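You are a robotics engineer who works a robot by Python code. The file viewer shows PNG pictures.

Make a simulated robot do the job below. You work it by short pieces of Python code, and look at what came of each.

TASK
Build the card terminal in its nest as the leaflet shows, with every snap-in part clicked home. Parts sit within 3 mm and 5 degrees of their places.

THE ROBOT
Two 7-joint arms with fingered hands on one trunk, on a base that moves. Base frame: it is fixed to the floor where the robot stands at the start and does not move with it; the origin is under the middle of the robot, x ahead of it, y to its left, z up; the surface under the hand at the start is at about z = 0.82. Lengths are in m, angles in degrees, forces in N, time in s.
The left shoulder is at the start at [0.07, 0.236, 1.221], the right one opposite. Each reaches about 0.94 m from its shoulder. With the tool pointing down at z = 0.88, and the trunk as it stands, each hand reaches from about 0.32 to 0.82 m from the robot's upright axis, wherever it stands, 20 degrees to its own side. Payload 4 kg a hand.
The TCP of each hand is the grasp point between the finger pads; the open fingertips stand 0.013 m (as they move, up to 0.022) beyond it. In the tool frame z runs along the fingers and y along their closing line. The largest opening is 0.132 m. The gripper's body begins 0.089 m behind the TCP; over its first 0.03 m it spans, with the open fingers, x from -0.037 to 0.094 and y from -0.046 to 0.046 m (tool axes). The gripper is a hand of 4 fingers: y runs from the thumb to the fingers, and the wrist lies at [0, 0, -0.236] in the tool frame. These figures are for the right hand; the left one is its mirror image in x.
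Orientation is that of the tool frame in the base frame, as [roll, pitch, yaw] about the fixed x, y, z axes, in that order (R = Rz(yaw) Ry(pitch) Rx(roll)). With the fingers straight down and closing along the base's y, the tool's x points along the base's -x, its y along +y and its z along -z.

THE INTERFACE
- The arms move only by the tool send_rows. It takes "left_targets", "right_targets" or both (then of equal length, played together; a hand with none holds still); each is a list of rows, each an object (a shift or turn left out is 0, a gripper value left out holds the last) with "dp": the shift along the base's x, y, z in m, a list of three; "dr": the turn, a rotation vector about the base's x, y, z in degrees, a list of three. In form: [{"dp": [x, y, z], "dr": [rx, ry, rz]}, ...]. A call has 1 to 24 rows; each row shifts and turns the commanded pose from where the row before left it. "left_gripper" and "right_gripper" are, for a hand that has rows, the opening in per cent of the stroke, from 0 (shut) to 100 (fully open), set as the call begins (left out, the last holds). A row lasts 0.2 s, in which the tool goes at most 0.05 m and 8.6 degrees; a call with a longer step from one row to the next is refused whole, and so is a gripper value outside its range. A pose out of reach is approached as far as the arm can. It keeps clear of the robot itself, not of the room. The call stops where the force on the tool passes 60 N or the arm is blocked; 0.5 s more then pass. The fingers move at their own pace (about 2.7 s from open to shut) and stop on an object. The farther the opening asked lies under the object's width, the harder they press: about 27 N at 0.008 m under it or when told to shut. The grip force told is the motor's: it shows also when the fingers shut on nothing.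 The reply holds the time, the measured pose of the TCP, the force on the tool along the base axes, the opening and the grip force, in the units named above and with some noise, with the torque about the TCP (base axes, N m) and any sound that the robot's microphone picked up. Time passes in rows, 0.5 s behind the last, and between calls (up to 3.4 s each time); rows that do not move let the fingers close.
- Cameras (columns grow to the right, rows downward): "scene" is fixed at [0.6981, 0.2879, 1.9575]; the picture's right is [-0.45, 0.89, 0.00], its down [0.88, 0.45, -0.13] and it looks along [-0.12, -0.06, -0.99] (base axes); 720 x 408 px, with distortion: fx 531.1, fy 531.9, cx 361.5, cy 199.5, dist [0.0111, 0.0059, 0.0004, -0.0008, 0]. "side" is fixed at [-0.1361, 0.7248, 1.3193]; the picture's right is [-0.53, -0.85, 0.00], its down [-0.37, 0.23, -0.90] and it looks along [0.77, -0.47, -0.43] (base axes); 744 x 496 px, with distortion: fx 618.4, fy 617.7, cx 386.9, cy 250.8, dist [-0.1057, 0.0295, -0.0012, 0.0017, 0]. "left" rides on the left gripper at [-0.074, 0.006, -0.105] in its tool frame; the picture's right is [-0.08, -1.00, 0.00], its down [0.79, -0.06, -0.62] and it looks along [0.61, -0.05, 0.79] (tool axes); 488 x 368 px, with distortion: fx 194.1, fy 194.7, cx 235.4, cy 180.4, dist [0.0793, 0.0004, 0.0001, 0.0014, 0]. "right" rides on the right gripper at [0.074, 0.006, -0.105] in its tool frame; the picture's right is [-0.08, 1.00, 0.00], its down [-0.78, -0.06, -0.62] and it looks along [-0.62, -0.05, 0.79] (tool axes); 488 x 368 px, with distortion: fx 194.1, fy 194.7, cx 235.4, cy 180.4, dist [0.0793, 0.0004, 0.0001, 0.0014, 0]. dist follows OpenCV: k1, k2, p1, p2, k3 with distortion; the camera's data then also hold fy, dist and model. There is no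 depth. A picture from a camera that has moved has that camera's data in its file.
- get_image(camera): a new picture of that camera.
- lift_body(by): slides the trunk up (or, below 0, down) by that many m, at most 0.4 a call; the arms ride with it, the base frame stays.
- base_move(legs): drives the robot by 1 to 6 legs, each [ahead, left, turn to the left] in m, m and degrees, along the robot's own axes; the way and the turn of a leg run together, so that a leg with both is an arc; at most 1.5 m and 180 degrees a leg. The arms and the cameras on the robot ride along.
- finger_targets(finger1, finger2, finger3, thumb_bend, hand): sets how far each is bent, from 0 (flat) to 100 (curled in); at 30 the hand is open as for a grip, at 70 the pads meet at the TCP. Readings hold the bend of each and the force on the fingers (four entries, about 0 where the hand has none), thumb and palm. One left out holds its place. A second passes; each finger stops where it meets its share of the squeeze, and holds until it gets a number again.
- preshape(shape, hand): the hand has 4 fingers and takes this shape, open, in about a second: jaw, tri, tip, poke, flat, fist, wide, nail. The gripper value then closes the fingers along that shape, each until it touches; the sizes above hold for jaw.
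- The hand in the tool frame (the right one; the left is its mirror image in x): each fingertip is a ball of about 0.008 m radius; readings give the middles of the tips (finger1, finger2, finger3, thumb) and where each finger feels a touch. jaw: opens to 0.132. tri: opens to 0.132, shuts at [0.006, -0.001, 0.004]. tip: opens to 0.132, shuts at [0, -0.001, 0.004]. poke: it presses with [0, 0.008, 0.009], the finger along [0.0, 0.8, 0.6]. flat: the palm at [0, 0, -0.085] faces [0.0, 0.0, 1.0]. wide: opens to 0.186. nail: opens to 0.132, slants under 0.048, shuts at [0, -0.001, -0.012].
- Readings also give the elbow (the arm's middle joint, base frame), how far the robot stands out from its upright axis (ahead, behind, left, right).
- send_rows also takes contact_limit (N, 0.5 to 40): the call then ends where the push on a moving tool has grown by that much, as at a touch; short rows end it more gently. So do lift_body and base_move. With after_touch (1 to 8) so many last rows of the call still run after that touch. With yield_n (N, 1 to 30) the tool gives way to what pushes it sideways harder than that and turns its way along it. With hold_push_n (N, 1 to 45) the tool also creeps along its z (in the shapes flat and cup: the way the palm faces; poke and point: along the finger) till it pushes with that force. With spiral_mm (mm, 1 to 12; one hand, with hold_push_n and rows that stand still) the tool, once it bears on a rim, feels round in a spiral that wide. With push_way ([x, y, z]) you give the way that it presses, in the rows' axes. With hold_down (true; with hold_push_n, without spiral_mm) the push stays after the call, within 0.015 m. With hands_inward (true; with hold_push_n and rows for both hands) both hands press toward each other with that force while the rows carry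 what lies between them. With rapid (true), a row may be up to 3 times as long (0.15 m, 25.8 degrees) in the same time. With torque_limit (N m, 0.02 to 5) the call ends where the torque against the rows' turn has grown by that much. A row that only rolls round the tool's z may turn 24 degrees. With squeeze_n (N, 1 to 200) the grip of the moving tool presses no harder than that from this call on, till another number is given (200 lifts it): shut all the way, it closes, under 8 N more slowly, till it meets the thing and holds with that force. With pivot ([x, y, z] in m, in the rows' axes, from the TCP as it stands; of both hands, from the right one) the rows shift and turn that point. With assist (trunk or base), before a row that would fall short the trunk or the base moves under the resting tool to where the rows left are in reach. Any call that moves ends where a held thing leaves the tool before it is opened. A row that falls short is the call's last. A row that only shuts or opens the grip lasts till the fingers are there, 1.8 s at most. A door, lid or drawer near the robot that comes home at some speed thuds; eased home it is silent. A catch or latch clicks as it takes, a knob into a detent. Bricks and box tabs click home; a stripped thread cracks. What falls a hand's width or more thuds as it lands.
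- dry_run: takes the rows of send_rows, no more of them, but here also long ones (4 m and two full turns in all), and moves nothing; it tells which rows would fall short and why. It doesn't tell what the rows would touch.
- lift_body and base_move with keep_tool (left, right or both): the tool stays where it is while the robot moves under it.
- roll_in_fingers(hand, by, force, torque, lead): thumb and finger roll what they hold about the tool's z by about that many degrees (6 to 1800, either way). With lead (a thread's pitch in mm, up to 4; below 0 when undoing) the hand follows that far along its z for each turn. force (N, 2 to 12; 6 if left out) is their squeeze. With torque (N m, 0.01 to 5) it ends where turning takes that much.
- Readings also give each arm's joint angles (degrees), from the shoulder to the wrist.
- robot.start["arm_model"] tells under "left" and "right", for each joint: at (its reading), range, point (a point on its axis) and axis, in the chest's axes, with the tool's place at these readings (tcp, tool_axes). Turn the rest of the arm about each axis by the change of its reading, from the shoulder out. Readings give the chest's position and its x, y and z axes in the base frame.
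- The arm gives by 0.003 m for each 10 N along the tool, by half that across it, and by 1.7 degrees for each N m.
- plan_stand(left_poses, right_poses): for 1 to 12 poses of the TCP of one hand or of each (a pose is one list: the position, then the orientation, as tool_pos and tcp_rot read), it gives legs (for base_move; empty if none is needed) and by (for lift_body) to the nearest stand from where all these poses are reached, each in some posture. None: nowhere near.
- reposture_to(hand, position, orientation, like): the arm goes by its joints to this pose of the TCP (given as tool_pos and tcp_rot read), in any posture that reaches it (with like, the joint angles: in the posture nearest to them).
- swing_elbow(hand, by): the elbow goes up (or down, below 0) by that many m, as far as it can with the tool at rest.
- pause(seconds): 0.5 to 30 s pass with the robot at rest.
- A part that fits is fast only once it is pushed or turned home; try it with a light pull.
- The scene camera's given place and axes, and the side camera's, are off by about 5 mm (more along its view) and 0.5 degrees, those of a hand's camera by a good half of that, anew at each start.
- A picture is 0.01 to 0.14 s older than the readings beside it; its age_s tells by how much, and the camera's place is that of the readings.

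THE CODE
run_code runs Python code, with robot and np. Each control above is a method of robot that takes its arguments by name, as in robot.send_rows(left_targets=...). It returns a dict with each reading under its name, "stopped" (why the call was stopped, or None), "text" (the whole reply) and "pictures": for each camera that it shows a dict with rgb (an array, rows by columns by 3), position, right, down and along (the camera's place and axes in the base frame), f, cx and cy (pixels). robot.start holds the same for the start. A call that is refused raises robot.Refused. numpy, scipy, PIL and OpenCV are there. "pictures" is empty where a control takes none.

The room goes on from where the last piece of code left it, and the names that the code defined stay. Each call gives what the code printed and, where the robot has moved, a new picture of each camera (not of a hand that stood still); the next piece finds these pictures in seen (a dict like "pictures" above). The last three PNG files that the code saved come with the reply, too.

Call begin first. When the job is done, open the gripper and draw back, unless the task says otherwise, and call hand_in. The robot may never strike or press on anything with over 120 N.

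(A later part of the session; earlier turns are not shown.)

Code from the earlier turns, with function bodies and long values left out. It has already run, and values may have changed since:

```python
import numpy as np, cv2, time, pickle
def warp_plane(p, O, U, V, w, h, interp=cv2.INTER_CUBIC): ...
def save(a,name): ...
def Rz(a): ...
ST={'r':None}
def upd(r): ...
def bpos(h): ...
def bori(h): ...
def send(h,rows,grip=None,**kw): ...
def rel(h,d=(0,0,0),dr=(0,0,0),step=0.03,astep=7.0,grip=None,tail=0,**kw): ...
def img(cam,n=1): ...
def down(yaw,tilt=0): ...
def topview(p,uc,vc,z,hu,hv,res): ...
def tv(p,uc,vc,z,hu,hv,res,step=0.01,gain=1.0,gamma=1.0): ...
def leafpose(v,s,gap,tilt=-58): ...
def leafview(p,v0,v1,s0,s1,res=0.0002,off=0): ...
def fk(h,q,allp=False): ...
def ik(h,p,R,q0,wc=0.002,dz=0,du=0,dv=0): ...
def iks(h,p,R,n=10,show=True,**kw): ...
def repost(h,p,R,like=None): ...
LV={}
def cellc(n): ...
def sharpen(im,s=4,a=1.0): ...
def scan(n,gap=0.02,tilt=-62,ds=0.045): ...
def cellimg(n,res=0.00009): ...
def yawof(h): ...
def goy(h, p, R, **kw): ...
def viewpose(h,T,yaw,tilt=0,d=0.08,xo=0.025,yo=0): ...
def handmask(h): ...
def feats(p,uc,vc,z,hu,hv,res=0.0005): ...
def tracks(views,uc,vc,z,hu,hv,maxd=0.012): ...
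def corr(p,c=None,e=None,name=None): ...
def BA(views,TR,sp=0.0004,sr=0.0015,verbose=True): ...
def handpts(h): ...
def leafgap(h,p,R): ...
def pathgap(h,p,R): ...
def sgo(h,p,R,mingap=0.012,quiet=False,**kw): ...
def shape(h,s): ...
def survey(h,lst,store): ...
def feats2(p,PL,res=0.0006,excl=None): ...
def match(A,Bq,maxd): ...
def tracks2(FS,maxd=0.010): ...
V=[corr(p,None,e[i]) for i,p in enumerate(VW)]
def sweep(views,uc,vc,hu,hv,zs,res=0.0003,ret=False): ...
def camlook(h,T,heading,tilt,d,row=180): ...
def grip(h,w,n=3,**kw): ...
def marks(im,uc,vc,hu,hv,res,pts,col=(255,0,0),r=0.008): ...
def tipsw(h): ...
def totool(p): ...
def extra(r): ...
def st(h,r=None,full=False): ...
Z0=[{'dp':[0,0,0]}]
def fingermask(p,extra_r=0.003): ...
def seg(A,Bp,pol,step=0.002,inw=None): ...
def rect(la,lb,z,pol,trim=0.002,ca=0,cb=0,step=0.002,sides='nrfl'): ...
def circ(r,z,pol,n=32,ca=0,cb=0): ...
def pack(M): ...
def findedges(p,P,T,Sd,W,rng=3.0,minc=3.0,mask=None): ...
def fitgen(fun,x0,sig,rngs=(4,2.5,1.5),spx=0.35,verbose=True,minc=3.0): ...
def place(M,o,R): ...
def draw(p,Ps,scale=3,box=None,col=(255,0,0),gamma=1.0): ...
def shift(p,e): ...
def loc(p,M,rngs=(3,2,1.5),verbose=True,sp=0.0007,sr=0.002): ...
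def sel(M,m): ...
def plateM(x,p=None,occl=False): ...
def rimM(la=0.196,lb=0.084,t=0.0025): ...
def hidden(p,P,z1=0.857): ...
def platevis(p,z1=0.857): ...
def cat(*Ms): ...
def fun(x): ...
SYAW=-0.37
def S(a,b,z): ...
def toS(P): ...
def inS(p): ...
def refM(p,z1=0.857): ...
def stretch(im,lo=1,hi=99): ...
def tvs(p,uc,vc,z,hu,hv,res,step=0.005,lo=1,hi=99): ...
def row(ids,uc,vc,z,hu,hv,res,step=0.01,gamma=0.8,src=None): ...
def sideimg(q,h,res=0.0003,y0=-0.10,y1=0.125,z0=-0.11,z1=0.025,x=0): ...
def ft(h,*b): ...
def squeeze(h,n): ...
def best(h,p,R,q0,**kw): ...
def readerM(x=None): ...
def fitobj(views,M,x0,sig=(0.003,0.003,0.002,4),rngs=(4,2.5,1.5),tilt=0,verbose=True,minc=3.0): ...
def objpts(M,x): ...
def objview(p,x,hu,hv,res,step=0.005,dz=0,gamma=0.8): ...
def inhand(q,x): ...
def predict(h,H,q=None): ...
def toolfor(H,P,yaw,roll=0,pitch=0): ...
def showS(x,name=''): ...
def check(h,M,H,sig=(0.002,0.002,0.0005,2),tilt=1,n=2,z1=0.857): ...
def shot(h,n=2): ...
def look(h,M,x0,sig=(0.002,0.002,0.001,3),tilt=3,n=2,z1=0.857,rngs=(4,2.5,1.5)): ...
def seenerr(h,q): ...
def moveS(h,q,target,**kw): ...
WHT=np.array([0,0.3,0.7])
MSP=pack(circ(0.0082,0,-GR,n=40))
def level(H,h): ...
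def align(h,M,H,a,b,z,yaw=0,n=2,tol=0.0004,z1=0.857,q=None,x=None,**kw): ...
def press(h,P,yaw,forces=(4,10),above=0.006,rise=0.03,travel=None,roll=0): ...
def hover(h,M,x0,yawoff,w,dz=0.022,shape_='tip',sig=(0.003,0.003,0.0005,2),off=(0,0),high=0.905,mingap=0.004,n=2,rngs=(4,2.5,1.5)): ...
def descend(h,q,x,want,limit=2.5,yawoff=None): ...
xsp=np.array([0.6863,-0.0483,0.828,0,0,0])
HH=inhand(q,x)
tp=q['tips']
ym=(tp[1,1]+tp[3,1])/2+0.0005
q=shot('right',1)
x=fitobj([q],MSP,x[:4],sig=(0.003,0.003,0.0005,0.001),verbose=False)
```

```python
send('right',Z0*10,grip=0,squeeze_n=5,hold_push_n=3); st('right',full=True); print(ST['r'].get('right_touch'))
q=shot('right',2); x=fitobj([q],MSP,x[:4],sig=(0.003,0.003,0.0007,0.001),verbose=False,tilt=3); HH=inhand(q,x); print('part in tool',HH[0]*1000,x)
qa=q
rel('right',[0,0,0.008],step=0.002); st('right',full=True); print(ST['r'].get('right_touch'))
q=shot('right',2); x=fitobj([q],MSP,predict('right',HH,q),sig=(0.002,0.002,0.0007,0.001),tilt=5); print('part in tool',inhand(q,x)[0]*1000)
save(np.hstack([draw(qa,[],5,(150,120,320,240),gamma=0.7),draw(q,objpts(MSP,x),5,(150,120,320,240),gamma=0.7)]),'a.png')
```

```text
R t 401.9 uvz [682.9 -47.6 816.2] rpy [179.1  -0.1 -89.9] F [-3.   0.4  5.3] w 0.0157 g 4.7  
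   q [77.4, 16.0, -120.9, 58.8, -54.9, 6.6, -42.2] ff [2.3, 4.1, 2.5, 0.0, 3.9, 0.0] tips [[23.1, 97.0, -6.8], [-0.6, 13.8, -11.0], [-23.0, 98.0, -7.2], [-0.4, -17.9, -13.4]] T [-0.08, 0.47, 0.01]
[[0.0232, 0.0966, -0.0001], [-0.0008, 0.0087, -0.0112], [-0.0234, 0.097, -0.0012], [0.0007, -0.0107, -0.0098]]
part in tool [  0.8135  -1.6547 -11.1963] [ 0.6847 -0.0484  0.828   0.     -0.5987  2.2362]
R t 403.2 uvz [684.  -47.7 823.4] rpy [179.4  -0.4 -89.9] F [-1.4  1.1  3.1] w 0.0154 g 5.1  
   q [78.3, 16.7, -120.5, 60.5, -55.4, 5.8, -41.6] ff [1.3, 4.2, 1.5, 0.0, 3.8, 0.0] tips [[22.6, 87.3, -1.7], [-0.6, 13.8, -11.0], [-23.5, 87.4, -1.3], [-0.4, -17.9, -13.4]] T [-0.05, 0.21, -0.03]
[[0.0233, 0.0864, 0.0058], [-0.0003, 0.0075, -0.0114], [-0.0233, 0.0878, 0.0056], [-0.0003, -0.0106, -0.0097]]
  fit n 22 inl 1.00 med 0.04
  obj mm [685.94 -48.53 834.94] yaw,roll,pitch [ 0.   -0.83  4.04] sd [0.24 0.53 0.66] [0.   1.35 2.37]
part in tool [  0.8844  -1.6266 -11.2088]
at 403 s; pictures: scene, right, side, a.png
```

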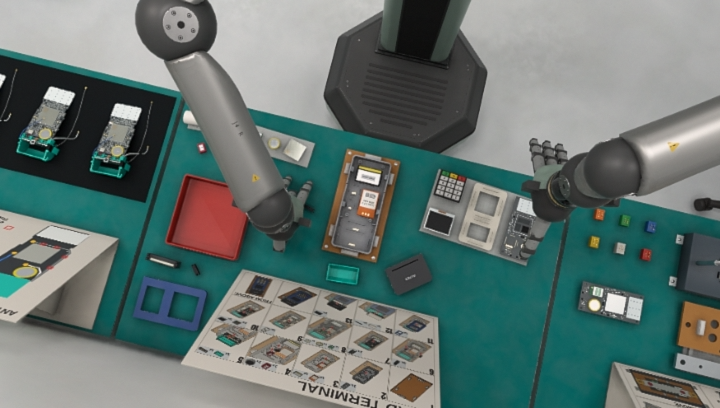

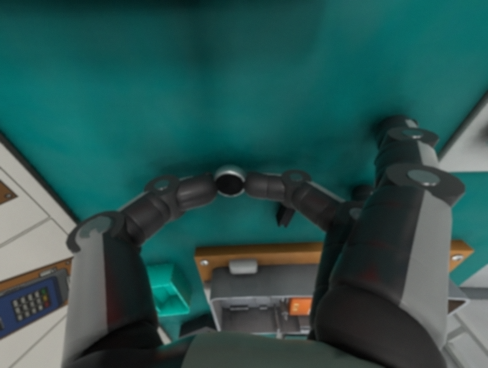

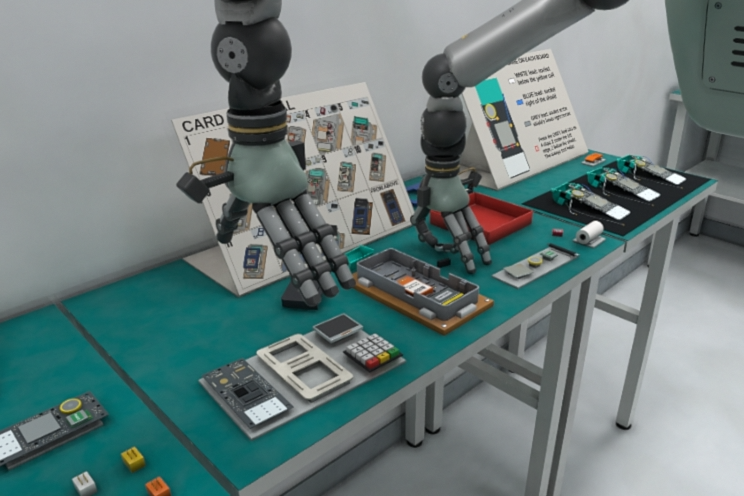

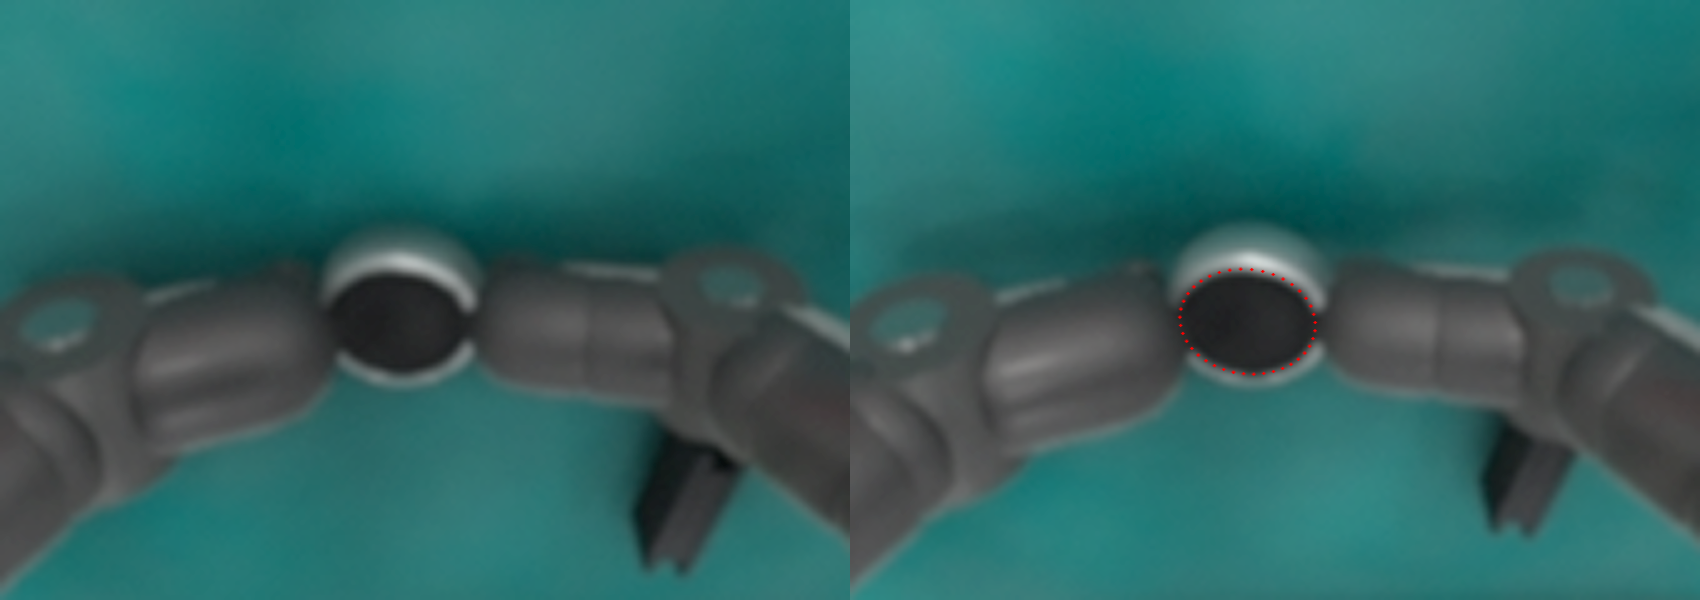

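```python
def idleup(h,n=3):
    for i in range(n):
        upd(robot.finger_targets(finger1=0,finger3=0,hand=h))
        if max(ST['r'][h+'_bend'][0],ST['r'][h+'_bend'][2])<4: break
    st(h,full=True)
idleup('right'); print(ST['r'].get('right_touch'),ST['r']['right_bend'])
q=shot('right',2); x=fitobj([q],MSP,predict('right',HH,q),sig=(0.002,0.002,0.0007,0.001),tilt=5); print('part in tool',inhand(q,x)[0]*1000)
upd(robot.pause(seconds=4)); st('right',full=True); print(ST['r'].get('right_touch'))
q=shot('right',2); x=fitobj([q],MSP,predict('right',HH,q),sig=(0.002,0.002,0.0007,0.001),tilt=5); print('part in tool',inhand(q,x)[0]*1000)
save(draw(q,objpts(MSP,x),5,(150,120,320,240),gamma=0.7),'a.png')
```

```text
R t 405.0 uvz [684.9 -46.9 824.3] rpy [179.8  -0.4 -90. ] F [-0.2  0.7  1.3] w 0.1064 g 3.5  
   q [78.3, 16.9, -120.5, 60.9, -55.1, 5.3, -41.5] ff [0.1, 4.2, 0.1, 0.0, 3.8, 0.0] tips [[22.8, 101.3, -10.1], [-0.6, 13.8, -11.0], [-23.3, 102.3, -12.4], [-0.4, -17.9, -13.4]] T [0.01, 0.03, -0.01]
[None, [-0.0002, 0.0078, -0.0106], None, [-0.0002, -0.0108, -0.0091]] [2.0, 72.0, 2.0, 54.0]
  fit n 22 inl 1.00 med 0.04
  obj mm [687.06 -48.33 836.02] yaw,roll,pitch [ 0.02 -1.09  3.52] sd [0.24 0.53 0.66] [0.   1.33 2.37]
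part in tool [  0.9065  -1.6171 -11.2096]
R t 409.0 uvz [684.8 -46.9 824.2] rpy [179.8  -0.4 -90. ] F [-0.  -0.2  0.5] w 0.1066 g 3.6  
   q [78.3, 16.9, -120.5, 60.9, -55.1, 5.3, -41.5] ff [0.0, 4.2, 0.1, 0.1, 3.8, 0.0] tips [[22.8, 101.2, -11.3], [-0.6, 13.8, -11.0], [-22.9, 102.9, -13.1], [-0.4, -17.9, -13.4]] T [0.04, 0.01, -0.01]
[None, [-0.0004, 0.0081, -0.0113], None, [-0.0003, -0.0107, -0.0102]]
  fit n 22 inl 1.00 med 0.05
  obj mm [686.96 -48.31 835.92] yaw,roll,pitch [ 0.03 -1.06  3.59] sd [0.24 0.53 0.66] [0.   1.33 2.36]
part in tool [  0.906   -1.6207 -11.2082]
at 409 s; pictures: scene, right, side, a.png
```

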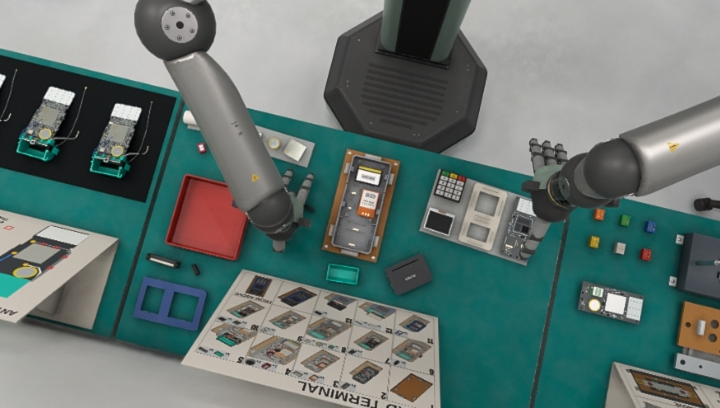

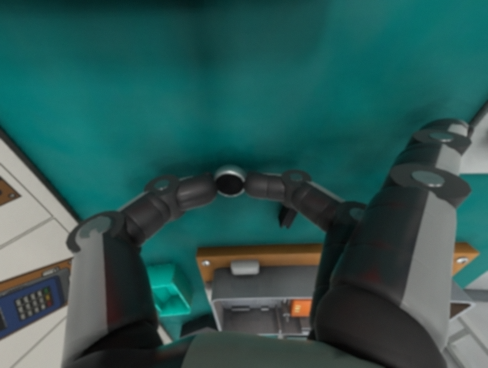

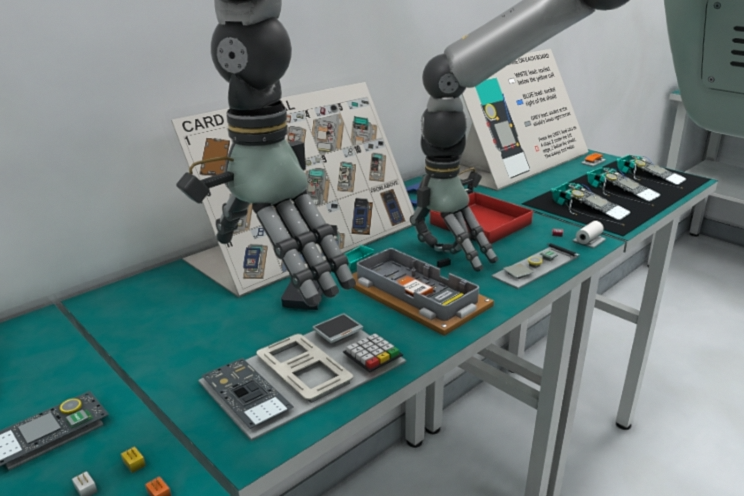

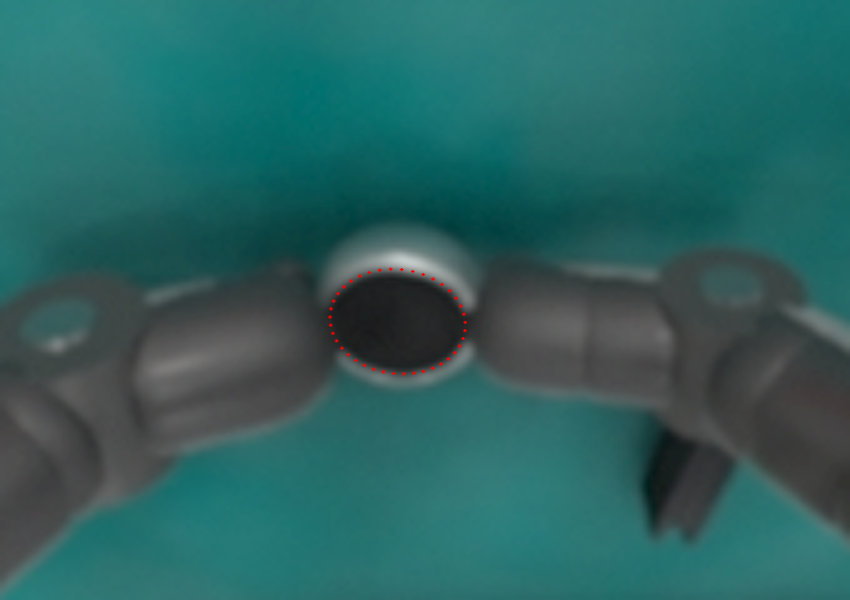

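```python
shape('left','nail'); grip('left',0.016,n=3); upd(robot.finger_targets(finger1=0,finger3=0,hand='left')); print(ST['r']['left_shape'],ST['r']['left_fingertips'])
grip('left',0.026,n=3); print(ST['r']['left_shape'],ST['r']['left_fingertips'])
ft('left',0,0,0,0)
HH=(inhand(q,x)[0],bori('right').T@Rz(0))
rel('right',[0,0,0.05],step=0.008)
p,R=toolfor(HH,S(-0.021,-0.022,0.885),0); R=down(-90+SYAW); sgo('right',p,R,step=0.015)
HH=(HH[0],R.T@Rz(SYAW))
p,R=toolfor(HH,S(-0.021,-0.022,0.862),SYAW); sgo('right',p,R,step=0.006)
def check(h,M,H,sig=None,tilt=1,n=2,z1=0.857):
    q=shot(h,n); q=loc(q,refM(q,z1),verbose=False)
    sig=sig or ((0.002,0.002,0.0003,0.001) if len(M[0])<=48 else (0.002,0.002,0.0005,2))
    x=fitobj([q],M,predict(h,H,q),sig=sig,tilt=tilt,verbose=False,rngs=(3,2,1.5)); showS(x,'part')
    print('   tcp (seen)',(toS(q['tcp'])*1000).round(2),'read',(toS(bpos(h))*1000).round(2),'in hand',(inhand(q,x)[0]*1000).round(2))
    return q,x
q,x=align('right',MSP,HH,-0.0215,-0.022,0.852,contact_limit=2.5)
save(draw(q,[objpts(MSP,x),refM(q)[0]],3,(100,30,400,300),gamma=0.7),'a.png')
```

```text
fingers [[-0.023, 0.1041, -0.013], [0.0005, 0.016, -0.0104], [0.0231, 0.102, -0.0112], [-0.0003, -0.0169, -0.0121]]
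nail [[-0.023, 0.1034, -0.0121], [-0.0002, 0.0212, -0.0107], [0.0228, 0.1024, -0.0112], [-0.0003, -0.0223, -0.0128]]
R t 421.9 uvz [591.3  75.4 874.1] rpy [-179.7    0.1  -90.4] F [ 0.4 -0.8  0.2] w 0.1066 g 3.8  
R t 423.4 uvz [590.5  73.9 850.5] rpy [-179.7    0.1  -90.4] F [-0.4 -0.4  0.8] w 0.1066 g 4.2  
part in shell frame mm [-21.96 -22.66 861.61] yaw 0.00 roll -0.2 pitch -0.0
   tcp (seen) [-23.76 -21.69 850.41] read [-23.52 -21.32 850.5 ] in hand [  0.96  -1.85 -11.19]
part in shell frame mm [-21.54 -22.16 852.11] yaw 0.02 roll -0.1 pitch -0.1
   tcp (seen) [-23.35 -21.19 840.91] read [-22.74 -21.09 840.2 ] in hand [  0.96  -1.86 -11.19]
at 425 s; pictures: scene, right, side, a.png
```

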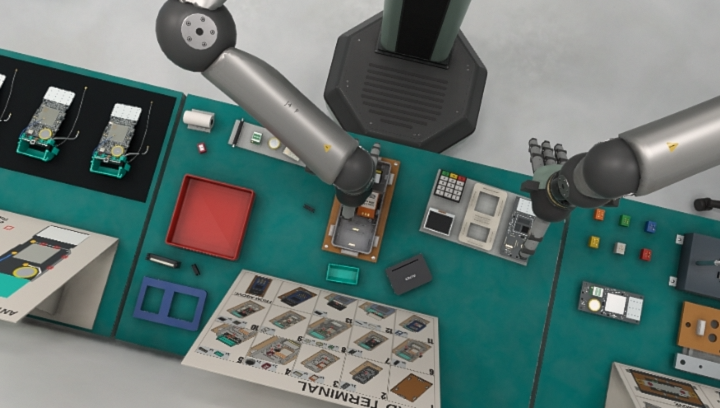

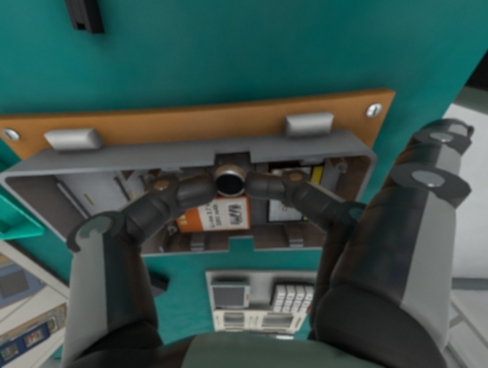

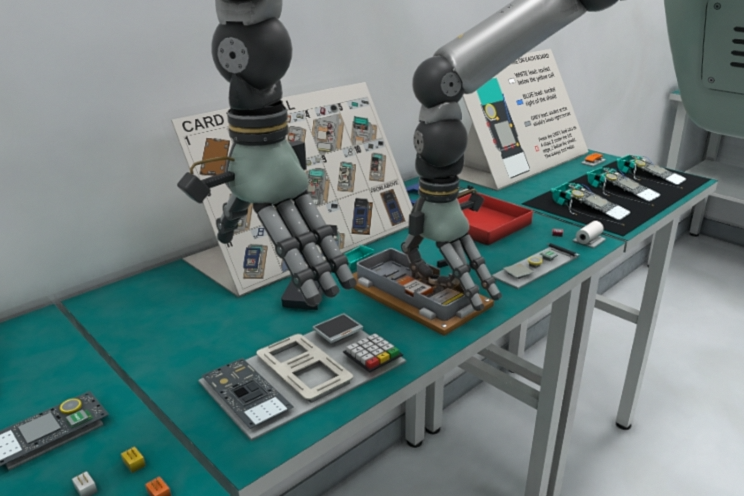

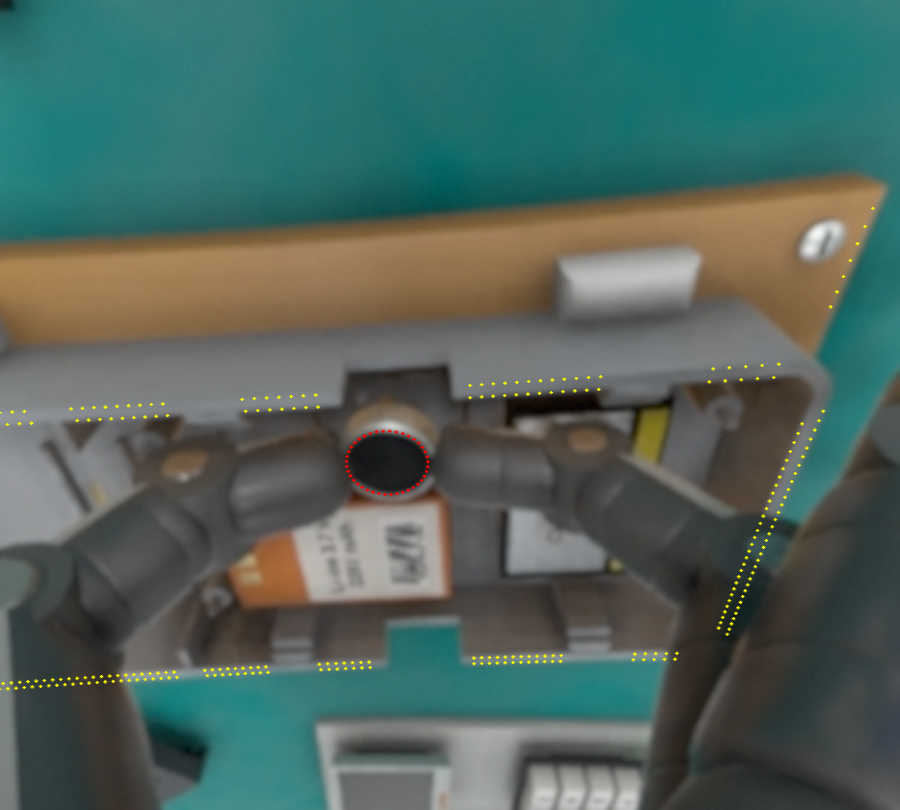

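```python
rel('right',[-0.0005,0.0002,-0.011],step=0.0007,contact_limit=2); st('right',full=True); print(ST['r'].get('right_touch'))
q,x=check('right',MSP,HH,tilt=3)
save(draw(q,[objpts(MSP,x)],5,(130,100,340,250),gamma=0.7),'a.png')
```

```text
R t 426.8 uvz [592.7  73.  836.8] rpy [-179.7    0.1  -90.4] F [ 0.2  0.7 -0.3] w 0.1052 g 3.6 STOP: stopped in row 9 (right hand): the force on the tool changed by as much as was asked; the comma 
   q [77.5, 12.1, -115.6, 79.7, -60.0, -7.5, -21.3] ff [0.0, 4.4, 0.0, 0.0, 3.2, 0.0] tips [[22.5, 99.8, -10.6], [-0.6, 13.8, -11.0], [-22.7, 102.1, -12.3], [-0.4, -17.9, -13.4]] T [0.01, 0.0, 0.01]
[None, [0.0001, 0.0107, -0.0101], None, [-0.0003, -0.0106, -0.0084]]
part in shell frame mm [-20.01 -22.04 847.71] yaw 0.05 roll -1.3 pitch 2.3
   tcp (seen) [-21.68 -20.89 836.51] read [-21.36 -22.23 836.8 ] in hand [  1.13  -1.7  -11.2 ]
at 427 s; pictures: scene, right, side, a.png
```

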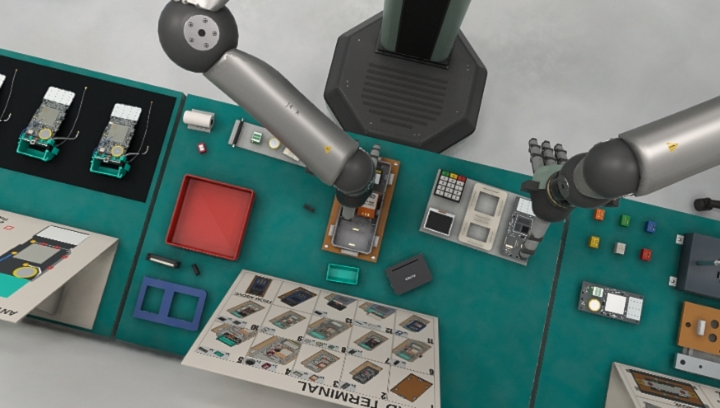

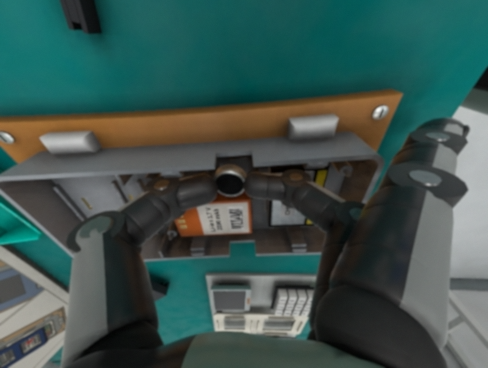

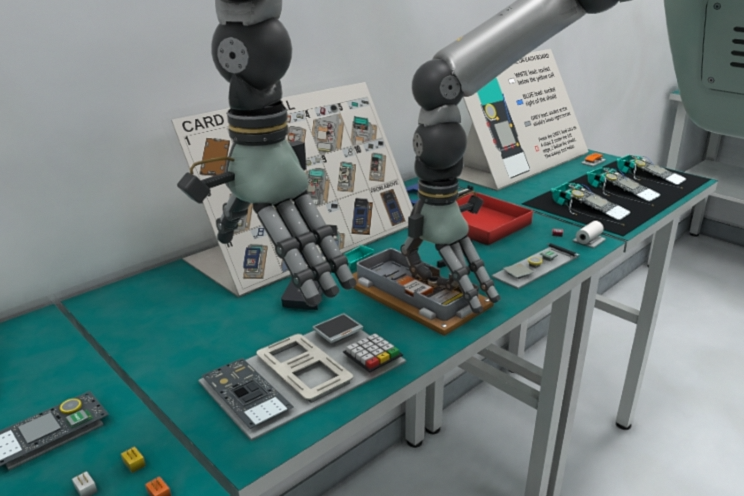

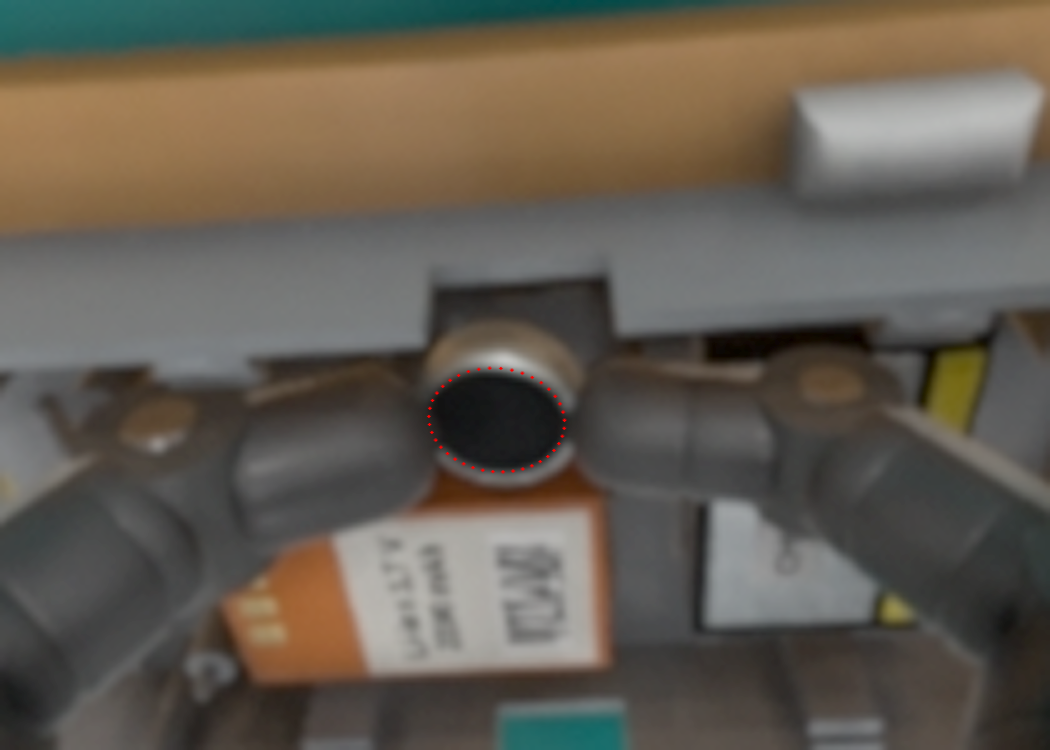

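```python
rel('right',[0,0,0.0025]); 
q,x=align('right',MSP,HH,-0.0266,-0.022,0.8502,contact_limit=2,tol=0.0003,n=3); st('right',full=True); print(ST['r'].get('right_touch'))
```

```text
part in shell frame mm [-21.07 -21.44 850.29] yaw 0.05 roll -0.1 pitch -0.0
   tcp (seen) [-22.75 -20.36 839.08] read [-22.48 -19.51 839.2 ] in hand [  1.08  -1.73 -11.2 ]
part in shell frame mm [-26.59 -23.63 851.03] yaw 0.04 roll -0.4 pitch 0.4
   tcp (seen) [-28.38 -22.6  839.83] read [-28.91 -22.04 840.1 ] in hand [  1.07  -1.74 -11.2 ]
part in shell frame mm [-26.04 -21.27 849.83] yaw 0.09 roll -0.3 pitch 0.5
   tcp (seen) [-27.85 -20.22 838.64] read [-28.65 -20.45 837.6 ] in hand [  1.08  -1.74 -11.2 ]
part in shell frame mm [-26.69 -21.95 849.9 ] yaw 0.02 roll -0.3 pitch 0.5
   tcp (seen) [-28.48 -20.89 838.71] read [-29.15 -21.26 838.8 ] in hand [  1.08  -1.74 -11.2 ]
R t 429.3 uvz [584.9  74.  838.8] rpy [179.6  -0.2 -90.4] F [-0.4 -0.4 -0.7] w 0.1051 g 3.6  
   q [77.6, 12.4, -115.3, 81.0, -60.7, -7.7, -20.4] ff [0.0, 3.7, 0.1, 0.0, 3.2, 0.0] tips [[22.5, 99.8, -10.6], [0.0, 15.5, -11.1], [-23.4, 102.9, -11.3], [-0.4, -17.9, -13.4]] T [-0.05, 0.02, 0.02]
[None, [0.0004, 0.0093, -0.0111], None, [0.0007, -0.0112, -0.0093]]
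at 429 s; pictures: scene, right, side
```

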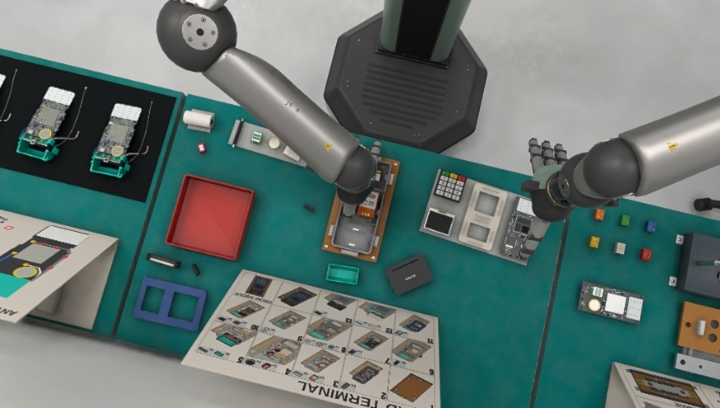

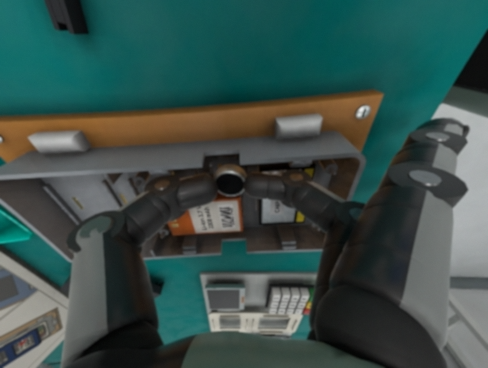

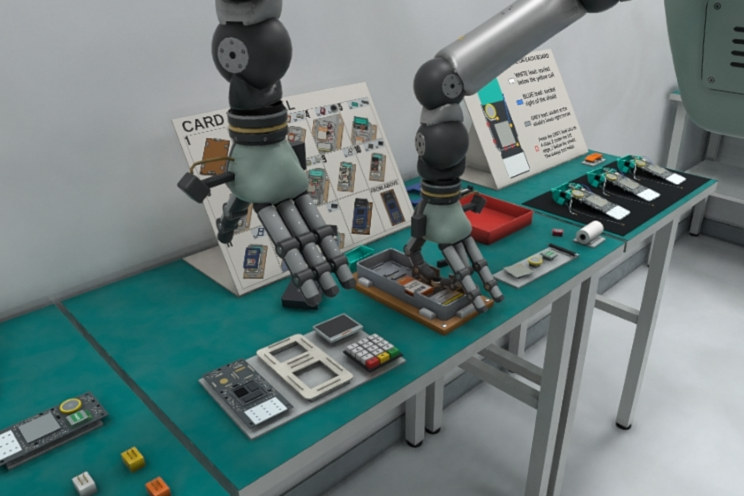

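```python
grip('right',0.024,n=4); st('right',full=True)
rel('right',[0,0,0.04],step=0.006); st('right')
squeeze('right',200); shape('right','jaw')
sgo('right',S(-0.027,0.015,0.895),down(-90))
q,x=look('right',MSP,np.r_[S(-0.027,-0.022,0.8408),0,0,0],sig=(0.003,0.003,0.001,0.001),tilt=8)
save(np.hstack([draw(q,[objpts(MSP,x)],5,(130,20,340,190),gamma=0.7),tv(inS(q),-0.02,-0.015,0.8408,0.0425,0.03,0.0001,0.005,gamma=0.7)]),'a.png')
```

```text
R t 431.1 uvz [584.9  74.1 839. ] rpy [179.6  -0.2 -90.4] F [0.  0.2 0.7] w 0.0225 g 0.2  
   q [77.6, 12.3, -115.3, 81.0, -60.7, -7.7, -20.5] ff [0.0, 0.3, 0.0, 0.0, 0.0, 0.0] tips [[23.0, 99.4, -9.5], [0.0, 19.4, -10.6], [-22.7, 101.7, -12.8], [-0.3, -22.4, -12.1]] T [-0.01, 0.03, 0.01]
R t 433.0 uvz [586.2  75.  878.4] rpy [179.6  -0.2 -90.4] F [-0.6 -0.2 -0.8] w 0.0238 g 0.0  
R t 435.3 uvz [586.  108.5 895.5] rpy [-179.9    0.1  -89.9] F [0.4 0.1 0.1] w 0.1313 g 0.1  
part in shell frame mm [-26.71 -22.48 840.83] yaw 0.37 roll 0.3 pitch 0.0
   tcp (seen) [-28.45  12.88 895.82] read [-28.31  13.22 895.5 ]
at 435 s; pictures: scene, right, side, a.png
```

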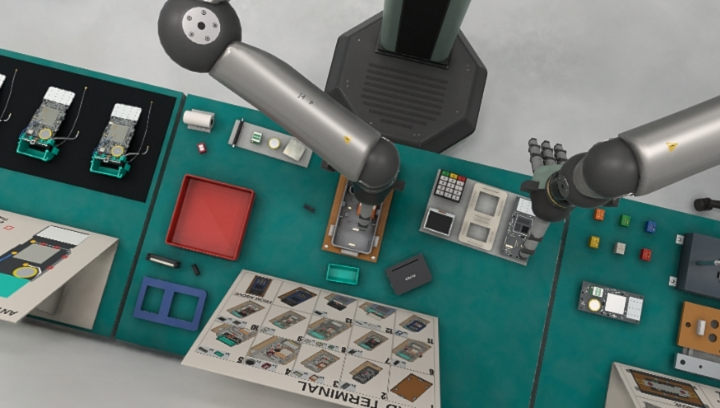

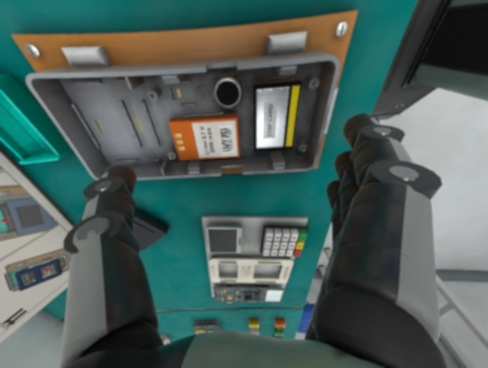

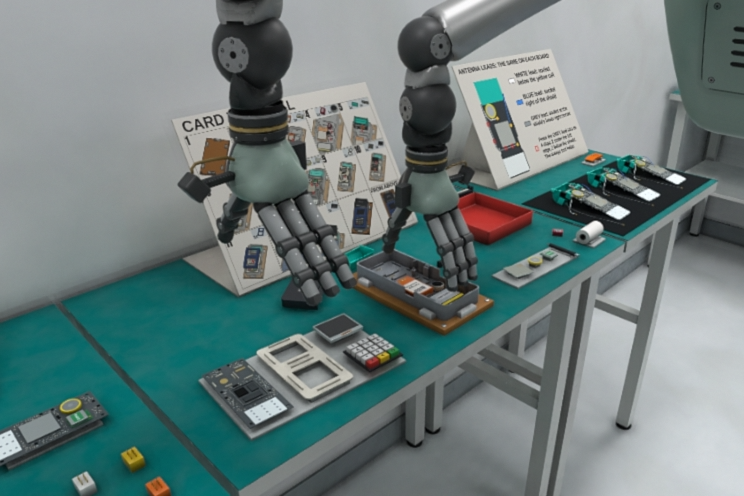

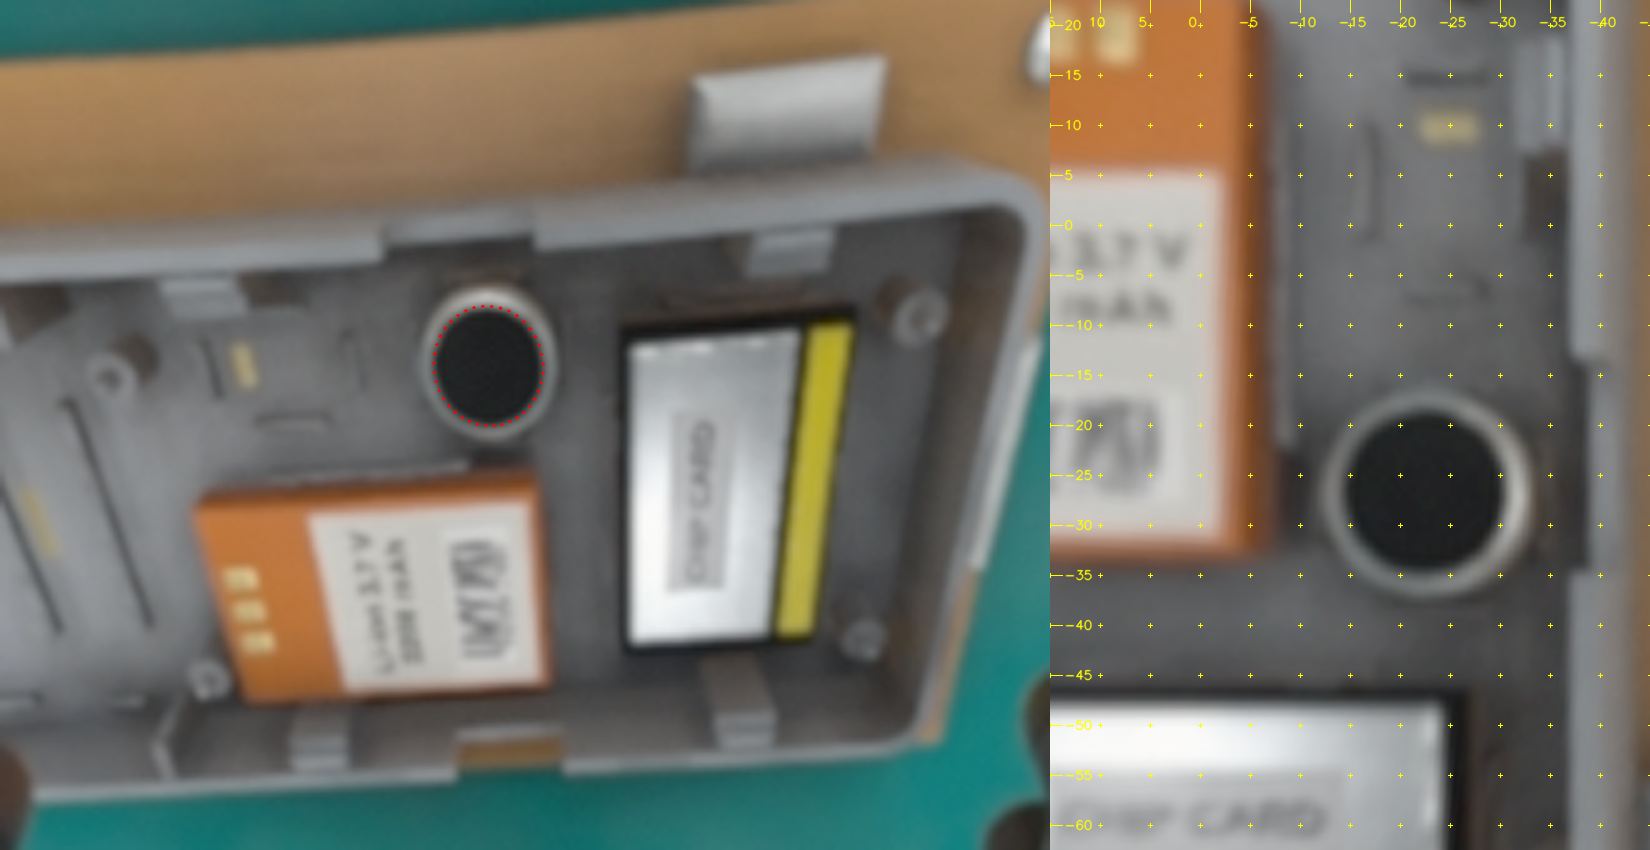

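```python
shape('right','poke'); upd(robot.pause(seconds=0.6))
press('right',S(-0.027,-0.022,0.841),-90,rise=0.05)
shape('right','jaw')
sgo('right',[0.59,-0.235,0.895],down(-90),step=0.04)
q=shot('right',3)
MRE=pack(rect(0.014,0.008,0,WHT,trim=0.001,step=0.001))
xre=fitobj([V[i] for i in (18,27,28,30)]+[q],MRE,[0.5737,-0.2688,0.830,32])
save(np.hstack([objview(p,xre,0.016,0.014,0.00006) for p in (q,V[18],V[30],V[28])]),'a.png')
v_,s_=cellc(4)
save(sharpen(np.clip(leafview(LV[4],v_+0.010,v_-0.015,s_+0.024,s_+0.046,0.00003)*1.3,0,255).astype(np.uint8),15,0.6),'b.png')
```

```text
R t 441.3 uvz [586.8  73.8 855.8] rpy [-179.9    0.1  -89.9] F [0.2 0.6 1.9] w 0.0 g 0.1 STOP: stopped in row 9 (right hand): the force on the tool changed by as much as was asked; the comma ['heard: snap']
   thumb low point z 841.4 heard ['heard: snap']
R t 446.7 uvz [ 590.9 -234.9  895. ] rpy [-179.9    0.1  -89.9] F [ 0.2 -0.5  0.2] w 0.1319 g 0.0  
  fit n 180 inl 0.82 med 0.34
  obj mm [ 574.1  -268.73  829.87] yaw,roll,pitch [31.23 -0.    0.  ] sd [0.1  0.09 0.15] [1.11 0.   0.  ]
at 447 s; pictures: scene, right, side, a.png, b.png
```

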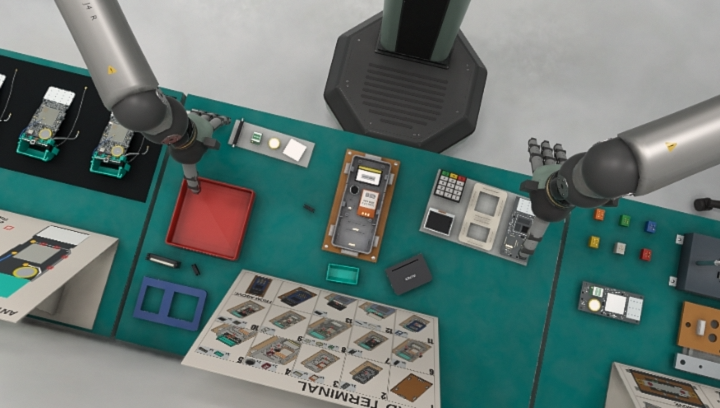

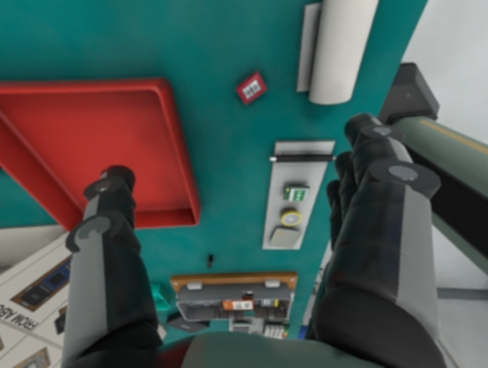

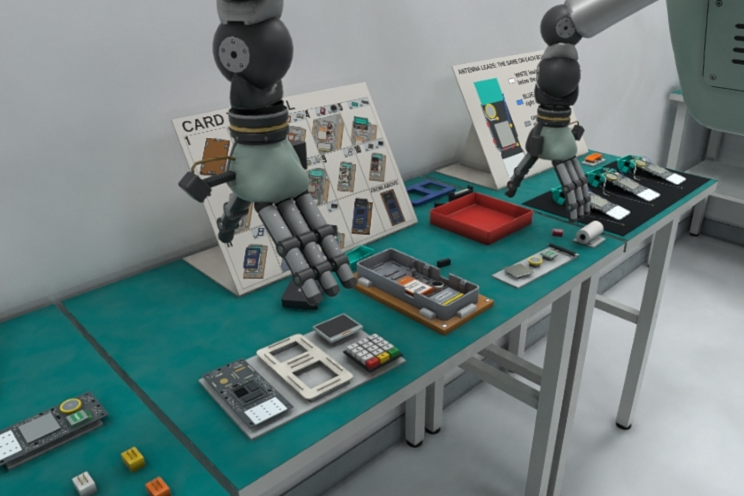

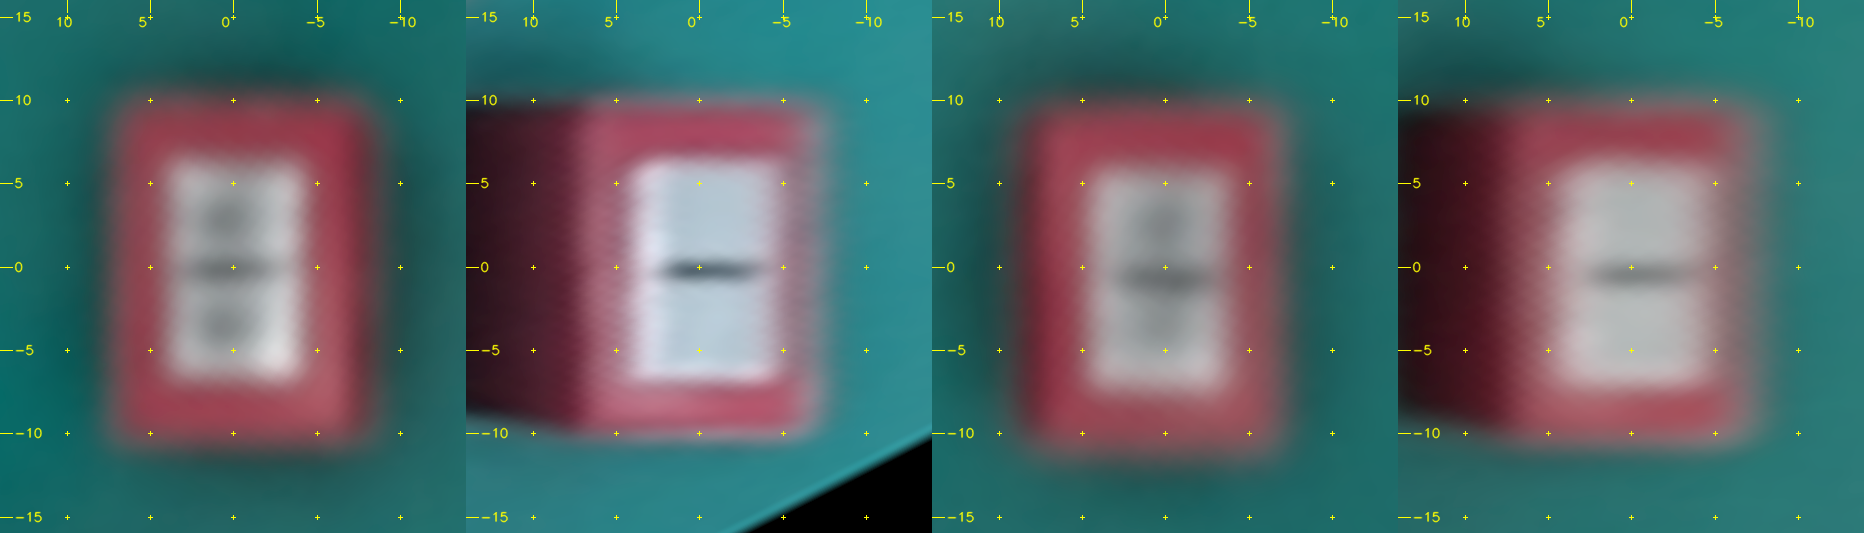

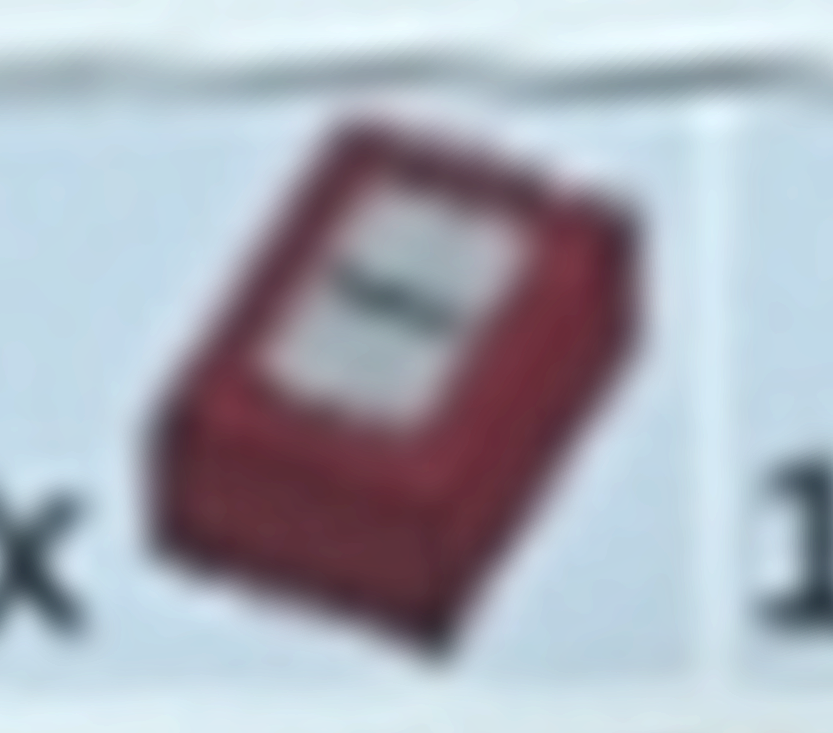

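```python
ZS=np.arange(0.825,0.87,0.0005)
print('box corner',sweep([V[27],V[30],q],0.642,-0.278,0.012,0.012,ZS,0.0003))
def sideview(p,O,U,w,z0,z1,res=0.0002,gamma=0.8):
    im=warp_plane(p,[O[0],O[1],z1],np.array([U[0],U[1],0])*res,[0,0,-res],int(w/res),int((z1-z0)/res))
    im=(255*(im/255.)**gamma).astype(np.uint8)
    for z in np.arange(np.ceil(z0/0.005)*0.005,z1,0.005):
        y=int((z1-z)/res); cv2.putText(im,'%d'%round(z*1000),(2,y+4),0,0.4,(255,255,0),1)
        for xx in np.arange(0.01,w,0.01): cv2.circle(im,(int(xx/res),y),1,(255,255,0),-1)
    return im
save(np.hstack([tv(p,0.57,-0.27,0.845,0.10,0.075,0.00025) for p in (q,V[27],V[30])]),'a.png')
save(np.hstack([sideview(p,[0.56,-0.258],[-1,0],0.09,0.815,0.87,0.00015) for p in (V[28],V[29],V[22])]),'b.png')
```

```text
box corner (0.8495, 0.82)
at 447 s; pictures: a.png, b.png
```

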